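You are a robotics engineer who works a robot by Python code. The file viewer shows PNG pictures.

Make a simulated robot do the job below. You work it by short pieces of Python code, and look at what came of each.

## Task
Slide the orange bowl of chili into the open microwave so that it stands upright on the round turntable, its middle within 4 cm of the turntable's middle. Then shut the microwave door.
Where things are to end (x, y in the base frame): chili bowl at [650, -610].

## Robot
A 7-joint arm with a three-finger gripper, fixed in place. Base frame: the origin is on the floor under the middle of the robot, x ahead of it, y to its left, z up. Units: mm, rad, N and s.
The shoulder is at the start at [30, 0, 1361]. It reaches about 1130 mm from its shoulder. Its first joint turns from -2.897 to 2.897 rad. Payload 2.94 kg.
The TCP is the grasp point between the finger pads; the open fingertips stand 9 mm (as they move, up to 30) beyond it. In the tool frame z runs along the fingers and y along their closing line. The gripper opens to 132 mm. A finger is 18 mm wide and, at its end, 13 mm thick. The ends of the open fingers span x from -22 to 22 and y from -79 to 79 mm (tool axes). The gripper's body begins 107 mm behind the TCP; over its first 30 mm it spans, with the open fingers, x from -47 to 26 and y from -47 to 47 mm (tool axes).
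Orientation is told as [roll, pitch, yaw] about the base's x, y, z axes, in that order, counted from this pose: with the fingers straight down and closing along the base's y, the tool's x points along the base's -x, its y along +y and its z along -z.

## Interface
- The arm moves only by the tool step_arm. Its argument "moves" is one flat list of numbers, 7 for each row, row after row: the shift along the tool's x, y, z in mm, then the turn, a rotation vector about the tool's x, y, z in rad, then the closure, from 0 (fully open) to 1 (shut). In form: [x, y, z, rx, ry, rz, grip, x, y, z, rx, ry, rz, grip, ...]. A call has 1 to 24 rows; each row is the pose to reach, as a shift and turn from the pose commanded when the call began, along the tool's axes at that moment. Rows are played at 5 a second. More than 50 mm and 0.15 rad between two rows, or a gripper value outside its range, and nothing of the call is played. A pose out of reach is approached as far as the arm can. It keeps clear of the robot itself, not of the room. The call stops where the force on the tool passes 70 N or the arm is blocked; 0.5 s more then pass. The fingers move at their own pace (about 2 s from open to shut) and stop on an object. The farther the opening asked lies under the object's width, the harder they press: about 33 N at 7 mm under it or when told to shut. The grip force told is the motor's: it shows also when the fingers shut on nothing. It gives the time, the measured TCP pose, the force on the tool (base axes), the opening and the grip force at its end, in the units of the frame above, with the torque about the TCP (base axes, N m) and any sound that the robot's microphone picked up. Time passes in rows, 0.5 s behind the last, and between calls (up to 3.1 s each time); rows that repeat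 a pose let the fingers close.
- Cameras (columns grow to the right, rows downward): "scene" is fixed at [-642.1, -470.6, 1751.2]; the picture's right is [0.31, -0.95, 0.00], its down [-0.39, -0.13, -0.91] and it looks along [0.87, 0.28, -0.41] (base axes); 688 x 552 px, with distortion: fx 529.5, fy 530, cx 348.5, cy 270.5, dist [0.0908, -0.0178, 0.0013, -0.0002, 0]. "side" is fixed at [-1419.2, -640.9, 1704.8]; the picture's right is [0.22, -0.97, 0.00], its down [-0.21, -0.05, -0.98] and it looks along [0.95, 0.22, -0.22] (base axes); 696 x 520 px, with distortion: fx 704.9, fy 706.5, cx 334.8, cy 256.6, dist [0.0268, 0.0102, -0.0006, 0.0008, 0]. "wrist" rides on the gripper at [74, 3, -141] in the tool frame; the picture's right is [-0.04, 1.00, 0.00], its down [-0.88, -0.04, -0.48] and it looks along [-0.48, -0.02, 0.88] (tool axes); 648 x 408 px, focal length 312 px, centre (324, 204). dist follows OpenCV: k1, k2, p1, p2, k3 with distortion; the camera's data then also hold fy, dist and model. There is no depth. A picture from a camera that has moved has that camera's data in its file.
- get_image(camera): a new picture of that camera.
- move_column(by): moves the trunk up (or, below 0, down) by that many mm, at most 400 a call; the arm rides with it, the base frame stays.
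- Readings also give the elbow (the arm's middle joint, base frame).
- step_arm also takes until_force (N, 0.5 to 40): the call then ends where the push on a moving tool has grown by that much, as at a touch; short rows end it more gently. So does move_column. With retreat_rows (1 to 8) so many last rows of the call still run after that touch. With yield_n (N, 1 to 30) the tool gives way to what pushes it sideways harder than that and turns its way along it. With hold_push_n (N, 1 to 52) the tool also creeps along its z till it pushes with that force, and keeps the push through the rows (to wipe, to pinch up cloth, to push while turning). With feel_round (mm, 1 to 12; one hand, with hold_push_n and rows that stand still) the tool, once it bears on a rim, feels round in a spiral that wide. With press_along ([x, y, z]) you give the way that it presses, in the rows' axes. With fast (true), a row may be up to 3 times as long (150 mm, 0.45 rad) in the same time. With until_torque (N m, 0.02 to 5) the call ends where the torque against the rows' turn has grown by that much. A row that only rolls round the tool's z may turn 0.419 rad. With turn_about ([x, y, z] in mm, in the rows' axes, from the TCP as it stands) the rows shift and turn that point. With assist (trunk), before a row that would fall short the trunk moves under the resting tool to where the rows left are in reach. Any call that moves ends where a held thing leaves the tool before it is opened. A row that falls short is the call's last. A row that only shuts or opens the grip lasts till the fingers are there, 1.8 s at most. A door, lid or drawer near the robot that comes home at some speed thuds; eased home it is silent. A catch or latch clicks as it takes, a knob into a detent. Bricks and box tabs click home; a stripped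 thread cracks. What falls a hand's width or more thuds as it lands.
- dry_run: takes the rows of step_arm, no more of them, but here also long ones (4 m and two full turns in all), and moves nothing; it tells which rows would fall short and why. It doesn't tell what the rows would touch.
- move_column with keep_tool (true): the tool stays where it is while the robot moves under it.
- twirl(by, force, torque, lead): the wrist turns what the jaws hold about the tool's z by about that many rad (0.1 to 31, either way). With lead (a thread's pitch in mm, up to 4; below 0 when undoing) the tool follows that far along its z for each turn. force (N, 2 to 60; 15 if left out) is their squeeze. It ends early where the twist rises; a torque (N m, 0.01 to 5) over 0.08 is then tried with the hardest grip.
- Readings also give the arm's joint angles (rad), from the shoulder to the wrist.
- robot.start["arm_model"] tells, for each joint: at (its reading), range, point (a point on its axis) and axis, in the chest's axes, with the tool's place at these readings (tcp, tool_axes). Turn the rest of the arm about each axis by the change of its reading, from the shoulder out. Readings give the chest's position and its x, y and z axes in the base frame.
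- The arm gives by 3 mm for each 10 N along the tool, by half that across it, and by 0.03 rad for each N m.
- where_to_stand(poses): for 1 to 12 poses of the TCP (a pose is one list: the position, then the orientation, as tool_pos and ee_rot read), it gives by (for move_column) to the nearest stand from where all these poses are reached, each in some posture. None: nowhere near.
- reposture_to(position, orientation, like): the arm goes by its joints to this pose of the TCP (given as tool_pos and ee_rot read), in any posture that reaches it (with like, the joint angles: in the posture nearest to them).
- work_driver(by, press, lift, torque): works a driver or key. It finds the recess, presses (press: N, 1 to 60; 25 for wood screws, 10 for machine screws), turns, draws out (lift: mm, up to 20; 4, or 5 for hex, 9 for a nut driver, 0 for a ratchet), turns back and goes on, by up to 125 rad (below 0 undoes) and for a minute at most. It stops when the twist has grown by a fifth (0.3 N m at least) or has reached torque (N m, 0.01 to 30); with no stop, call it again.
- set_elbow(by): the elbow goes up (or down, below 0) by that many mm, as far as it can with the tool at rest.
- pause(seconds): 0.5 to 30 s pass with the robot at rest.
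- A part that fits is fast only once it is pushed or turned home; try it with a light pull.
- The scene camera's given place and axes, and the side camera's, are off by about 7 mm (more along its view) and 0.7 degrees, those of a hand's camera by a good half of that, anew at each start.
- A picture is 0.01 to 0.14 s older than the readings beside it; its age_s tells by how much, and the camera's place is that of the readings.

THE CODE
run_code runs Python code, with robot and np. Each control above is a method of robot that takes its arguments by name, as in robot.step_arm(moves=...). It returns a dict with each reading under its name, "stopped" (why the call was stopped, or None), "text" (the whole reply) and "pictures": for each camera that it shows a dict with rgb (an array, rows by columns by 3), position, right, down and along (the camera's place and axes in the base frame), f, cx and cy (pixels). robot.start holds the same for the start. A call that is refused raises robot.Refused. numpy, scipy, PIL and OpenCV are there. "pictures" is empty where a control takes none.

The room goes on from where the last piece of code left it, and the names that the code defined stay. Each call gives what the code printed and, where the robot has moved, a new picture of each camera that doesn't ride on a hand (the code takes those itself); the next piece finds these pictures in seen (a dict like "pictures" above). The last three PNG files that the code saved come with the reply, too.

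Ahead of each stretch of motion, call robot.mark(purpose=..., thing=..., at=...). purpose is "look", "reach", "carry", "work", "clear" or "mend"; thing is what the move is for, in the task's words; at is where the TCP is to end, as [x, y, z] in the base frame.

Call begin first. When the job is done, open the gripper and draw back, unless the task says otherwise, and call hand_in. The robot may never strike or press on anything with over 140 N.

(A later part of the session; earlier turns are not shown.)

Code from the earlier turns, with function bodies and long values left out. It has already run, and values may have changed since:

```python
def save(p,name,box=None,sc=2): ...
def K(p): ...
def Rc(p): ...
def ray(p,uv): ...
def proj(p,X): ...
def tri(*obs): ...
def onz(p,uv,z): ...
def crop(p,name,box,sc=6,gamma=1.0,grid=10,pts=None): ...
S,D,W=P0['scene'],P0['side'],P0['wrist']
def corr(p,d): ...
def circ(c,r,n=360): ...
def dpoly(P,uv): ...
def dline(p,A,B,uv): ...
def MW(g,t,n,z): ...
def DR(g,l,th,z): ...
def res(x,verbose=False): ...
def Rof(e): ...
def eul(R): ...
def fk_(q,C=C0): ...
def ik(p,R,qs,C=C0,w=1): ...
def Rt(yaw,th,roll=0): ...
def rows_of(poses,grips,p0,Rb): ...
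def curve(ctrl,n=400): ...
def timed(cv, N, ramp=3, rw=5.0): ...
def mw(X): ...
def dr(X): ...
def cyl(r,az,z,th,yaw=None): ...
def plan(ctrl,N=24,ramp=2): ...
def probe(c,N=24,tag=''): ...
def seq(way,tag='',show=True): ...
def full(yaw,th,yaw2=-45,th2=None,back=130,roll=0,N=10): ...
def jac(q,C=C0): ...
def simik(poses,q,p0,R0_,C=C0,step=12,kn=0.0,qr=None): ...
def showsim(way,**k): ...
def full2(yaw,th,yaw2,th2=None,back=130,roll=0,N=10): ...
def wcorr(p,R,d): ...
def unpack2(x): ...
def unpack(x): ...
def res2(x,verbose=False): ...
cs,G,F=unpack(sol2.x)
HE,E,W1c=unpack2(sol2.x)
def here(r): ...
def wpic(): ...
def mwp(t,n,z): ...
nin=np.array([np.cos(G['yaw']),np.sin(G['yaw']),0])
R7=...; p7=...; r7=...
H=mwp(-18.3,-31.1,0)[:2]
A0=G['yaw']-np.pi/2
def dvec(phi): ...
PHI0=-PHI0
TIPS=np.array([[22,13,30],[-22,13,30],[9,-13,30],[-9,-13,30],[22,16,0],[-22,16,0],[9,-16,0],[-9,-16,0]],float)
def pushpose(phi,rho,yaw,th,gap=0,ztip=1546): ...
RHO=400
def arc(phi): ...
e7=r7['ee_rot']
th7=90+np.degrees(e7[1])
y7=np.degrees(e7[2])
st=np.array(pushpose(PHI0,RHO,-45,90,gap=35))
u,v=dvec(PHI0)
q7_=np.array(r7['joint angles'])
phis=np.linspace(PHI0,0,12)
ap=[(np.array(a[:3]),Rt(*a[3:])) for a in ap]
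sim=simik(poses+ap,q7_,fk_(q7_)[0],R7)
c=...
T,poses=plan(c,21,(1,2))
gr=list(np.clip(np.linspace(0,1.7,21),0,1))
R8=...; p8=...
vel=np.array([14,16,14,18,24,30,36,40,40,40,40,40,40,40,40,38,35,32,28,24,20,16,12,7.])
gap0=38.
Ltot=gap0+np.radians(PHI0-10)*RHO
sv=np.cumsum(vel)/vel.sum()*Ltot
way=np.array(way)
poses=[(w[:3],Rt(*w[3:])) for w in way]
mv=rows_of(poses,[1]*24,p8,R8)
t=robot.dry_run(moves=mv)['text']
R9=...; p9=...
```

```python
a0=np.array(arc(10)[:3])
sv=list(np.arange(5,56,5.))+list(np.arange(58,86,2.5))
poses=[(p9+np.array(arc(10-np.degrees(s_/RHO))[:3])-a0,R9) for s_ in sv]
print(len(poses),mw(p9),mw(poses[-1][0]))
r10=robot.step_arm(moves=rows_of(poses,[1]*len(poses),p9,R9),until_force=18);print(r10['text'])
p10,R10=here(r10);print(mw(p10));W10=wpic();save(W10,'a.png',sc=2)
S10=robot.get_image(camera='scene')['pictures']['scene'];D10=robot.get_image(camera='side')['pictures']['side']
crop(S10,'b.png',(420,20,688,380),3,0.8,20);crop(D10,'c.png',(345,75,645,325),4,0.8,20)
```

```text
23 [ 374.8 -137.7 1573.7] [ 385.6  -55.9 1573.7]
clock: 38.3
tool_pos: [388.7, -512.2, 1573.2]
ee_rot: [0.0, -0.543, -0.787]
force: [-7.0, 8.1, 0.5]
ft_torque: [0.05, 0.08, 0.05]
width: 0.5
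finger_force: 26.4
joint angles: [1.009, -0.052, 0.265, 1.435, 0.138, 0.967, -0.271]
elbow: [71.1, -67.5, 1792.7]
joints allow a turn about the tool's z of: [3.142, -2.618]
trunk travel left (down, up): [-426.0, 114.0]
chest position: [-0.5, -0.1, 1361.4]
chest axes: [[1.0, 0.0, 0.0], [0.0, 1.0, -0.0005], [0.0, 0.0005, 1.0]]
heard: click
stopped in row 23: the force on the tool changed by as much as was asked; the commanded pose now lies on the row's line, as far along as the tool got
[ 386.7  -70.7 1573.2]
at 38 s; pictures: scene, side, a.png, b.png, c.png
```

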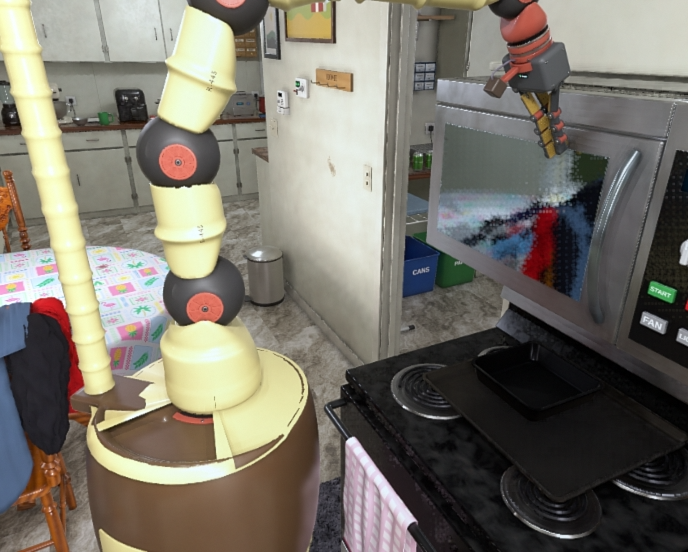

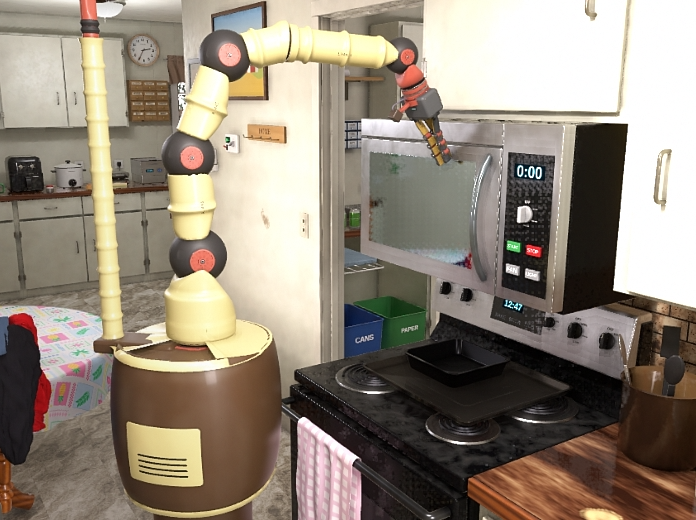

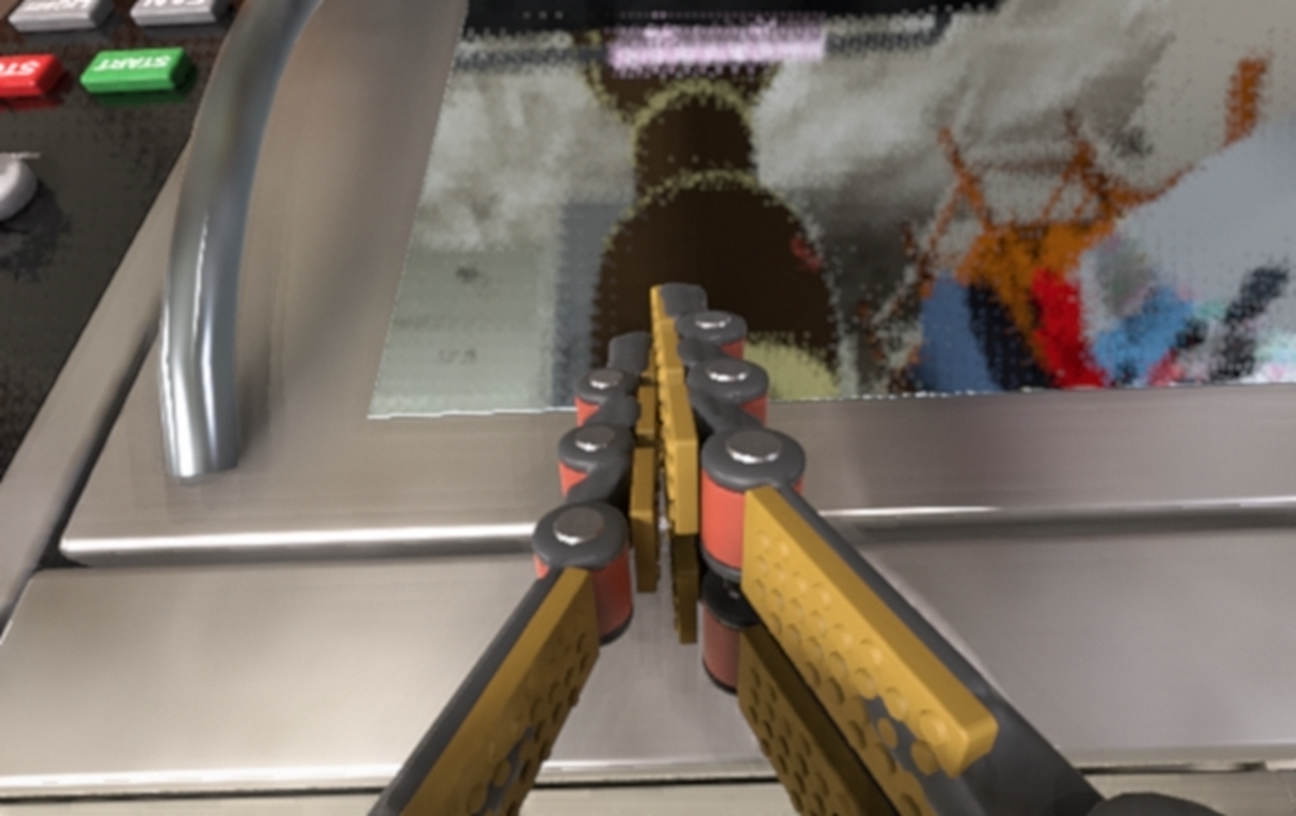

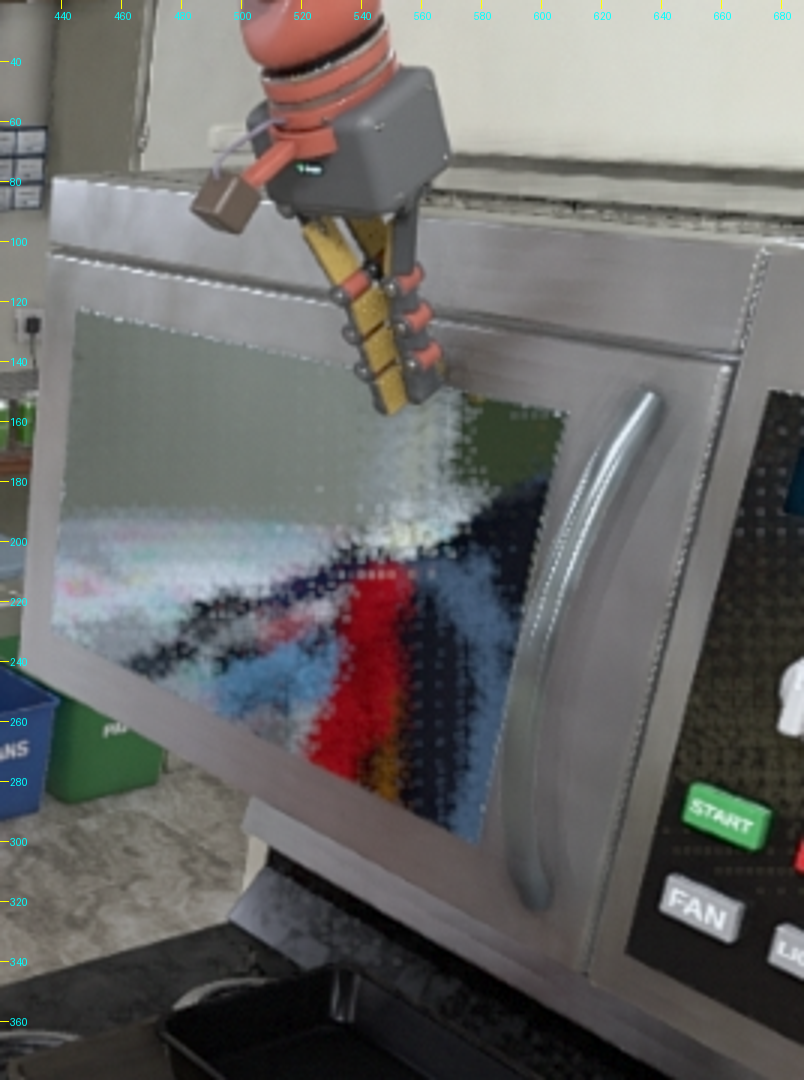

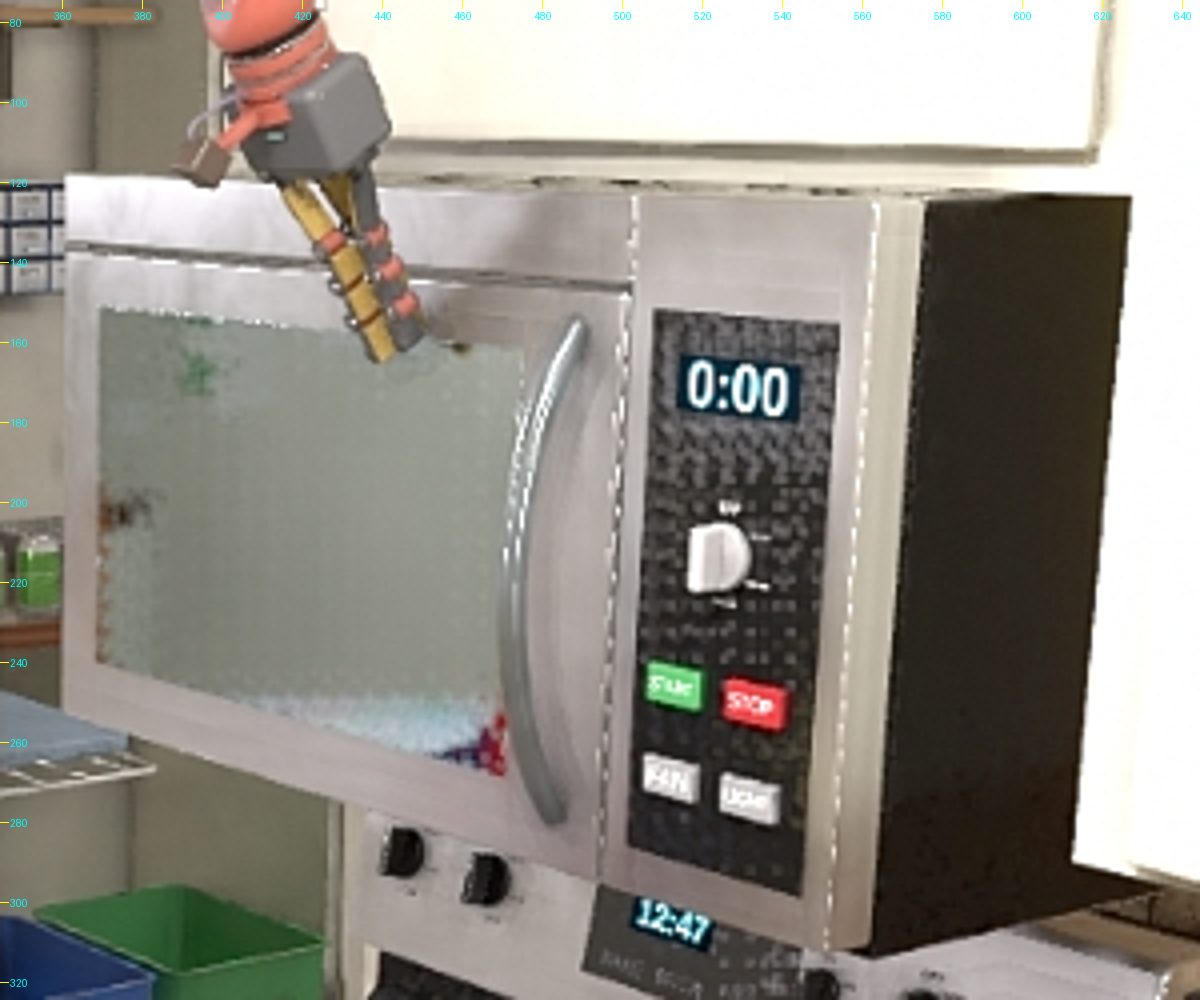

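```python
dirv=-nin*0.95+np.array([0,0,0.3]);
ss=[10,30,58,88,115,133,140];gr=[1,.9,.6,.3,0,0,0]
poses=[(p10+s_*dirv,R10) for s_ in ss]
mv=rows_of(poses,gr,p10,R10);t=robot.dry_run(moves=mv)['text'];print(t)
if t.startswith('every'):
    robot.mark(purpose='clear',thing='microwave door',at=[float(x) for x in poses[-1][0]])
    r11=robot.step_arm(moves=mv);print(r11['text'])
    W11=wpic();save(W11,'a.png',sc=2)
    S11=robot.get_image(camera='scene')['pictures']['scene'];D11=robot.get_image(camera='side')['pictures']['side']
    save(np.hstack([D10['rgb'][110:320,440:580],D11['rgb'][110:320,440:580]]),'b.png',sc=4)
    g=lambda a:((a/255.)**.6*255).astype(np.uint8)
    save(g(np.vstack([S['rgb'][320:552,330:688],S11['rgb'][320:552,330:688]])),'c.png',sc=2.5)
```

```text
every row is in reach
clock: 40.2
tool_pos: [300.3, -420.0, 1612.0]
ee_rot: [-0.003, -0.56, -0.79]
force: [0.2, 0.0, -0.3]
ft_torque: [-0.03, -0.04, -0.03]
width: 103.2
finger_force: 0.1
joint angles: [1.086, -0.344, 0.257, 1.656, 0.18, 1.038, -0.344]
elbow: [3.5, 48.0, 1799.7]
joints allow a turn about the tool's z of: [3.316, -2.618]
trunk travel left (down, up): [-426.0, 114.0]
chest position: [2.7, -1.2, 1361.6]
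chest axes: [[1.0, 0.0, -0.0014], [0.0, 1.0, 0.0005], [0.0014, -0.0005, 1.0]]
at 41 s; pictures: scene, side, a.png, b.png, c.png
```

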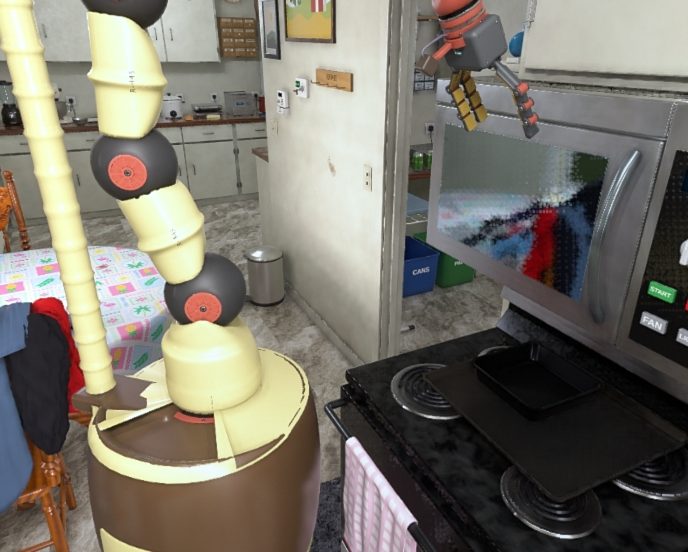

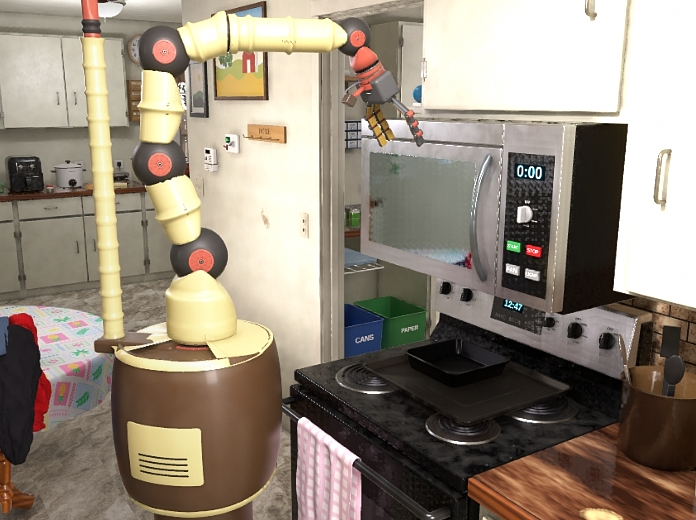

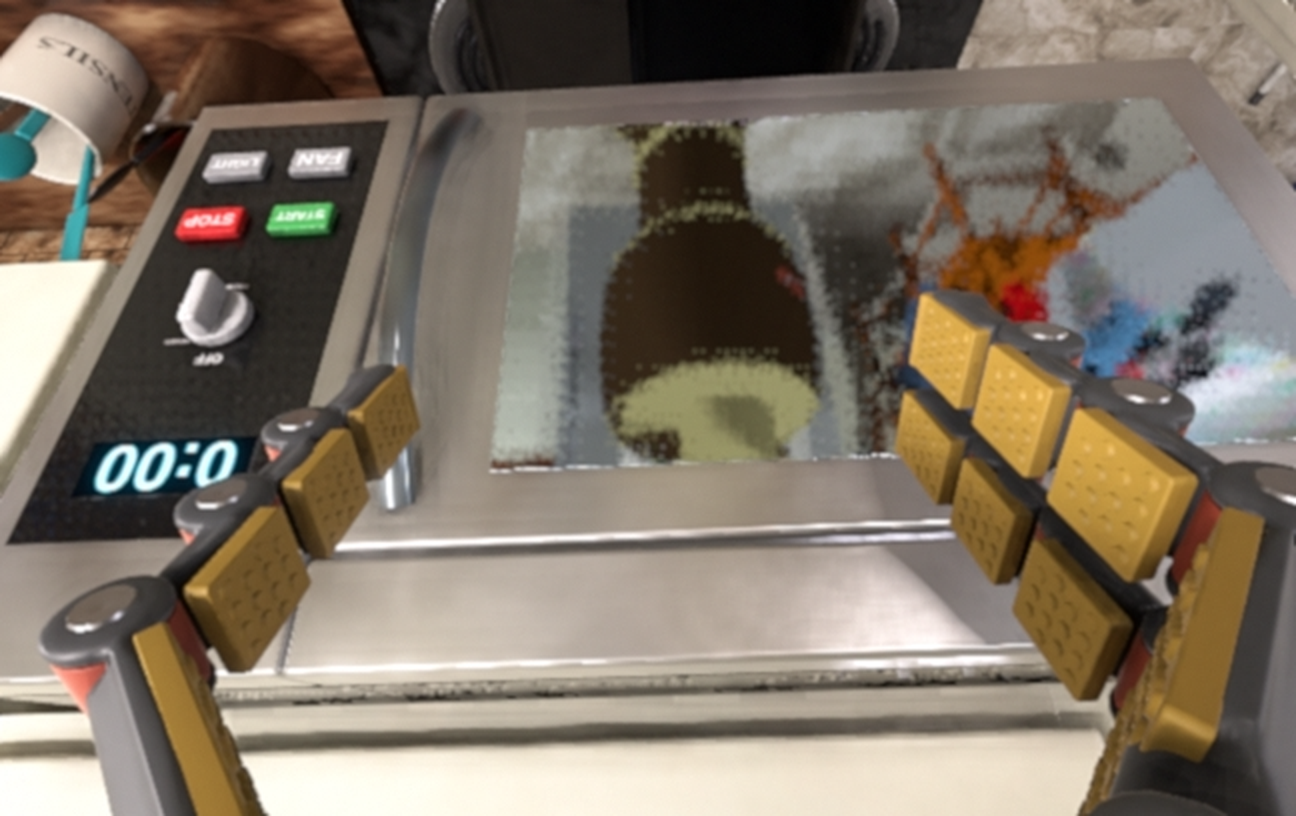

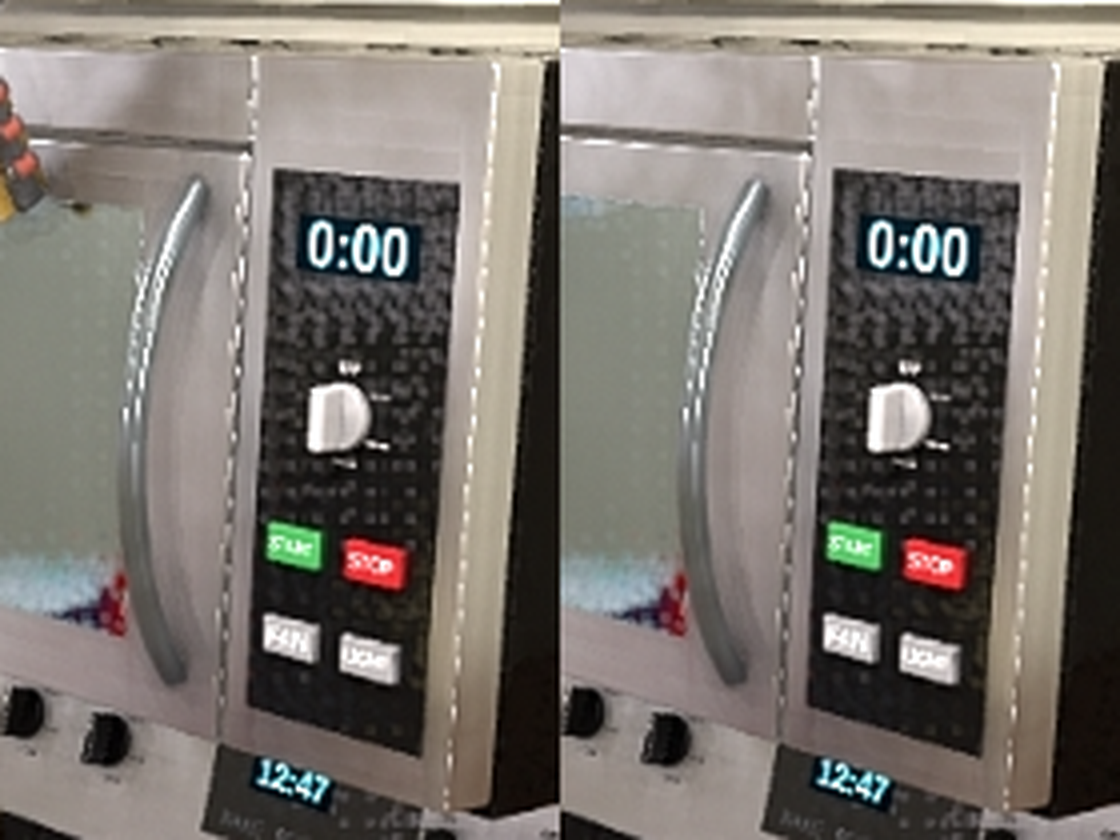

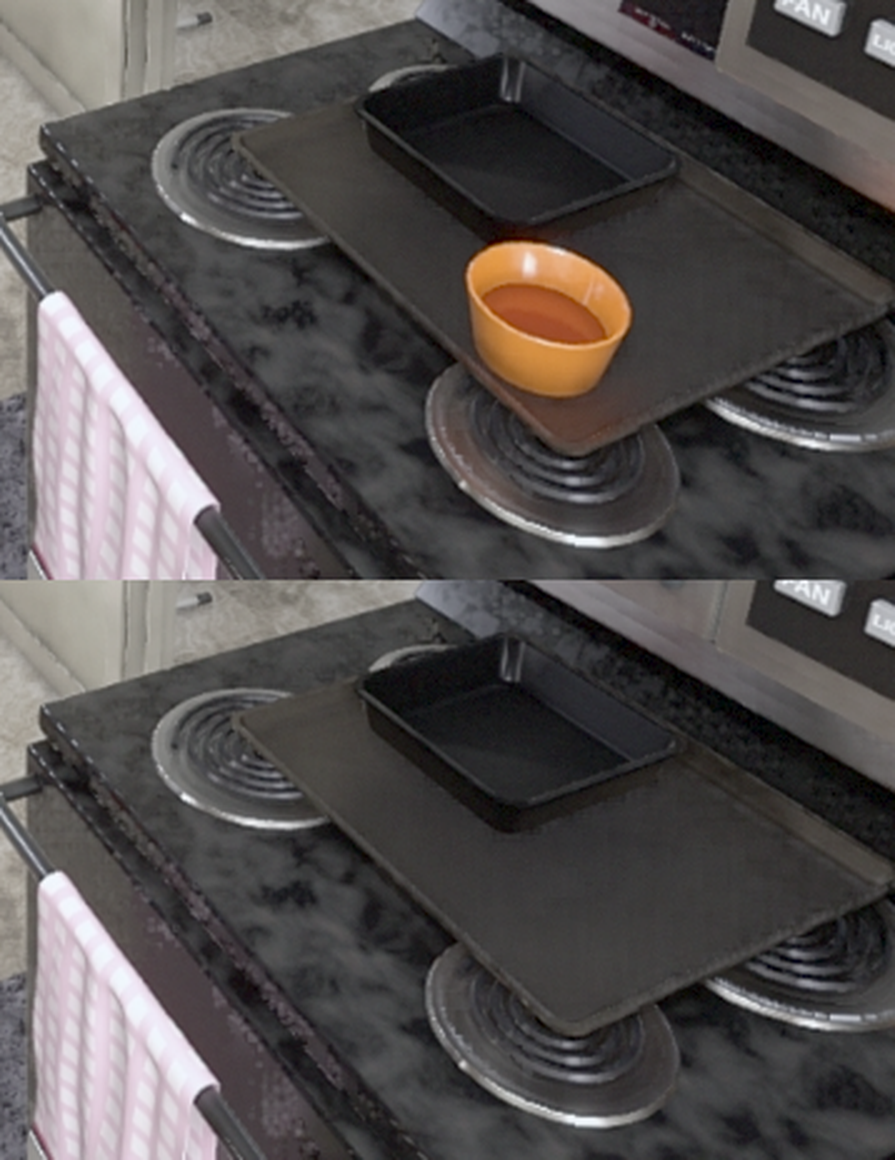

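Request:
hand_in()

```text
Handed in.
```

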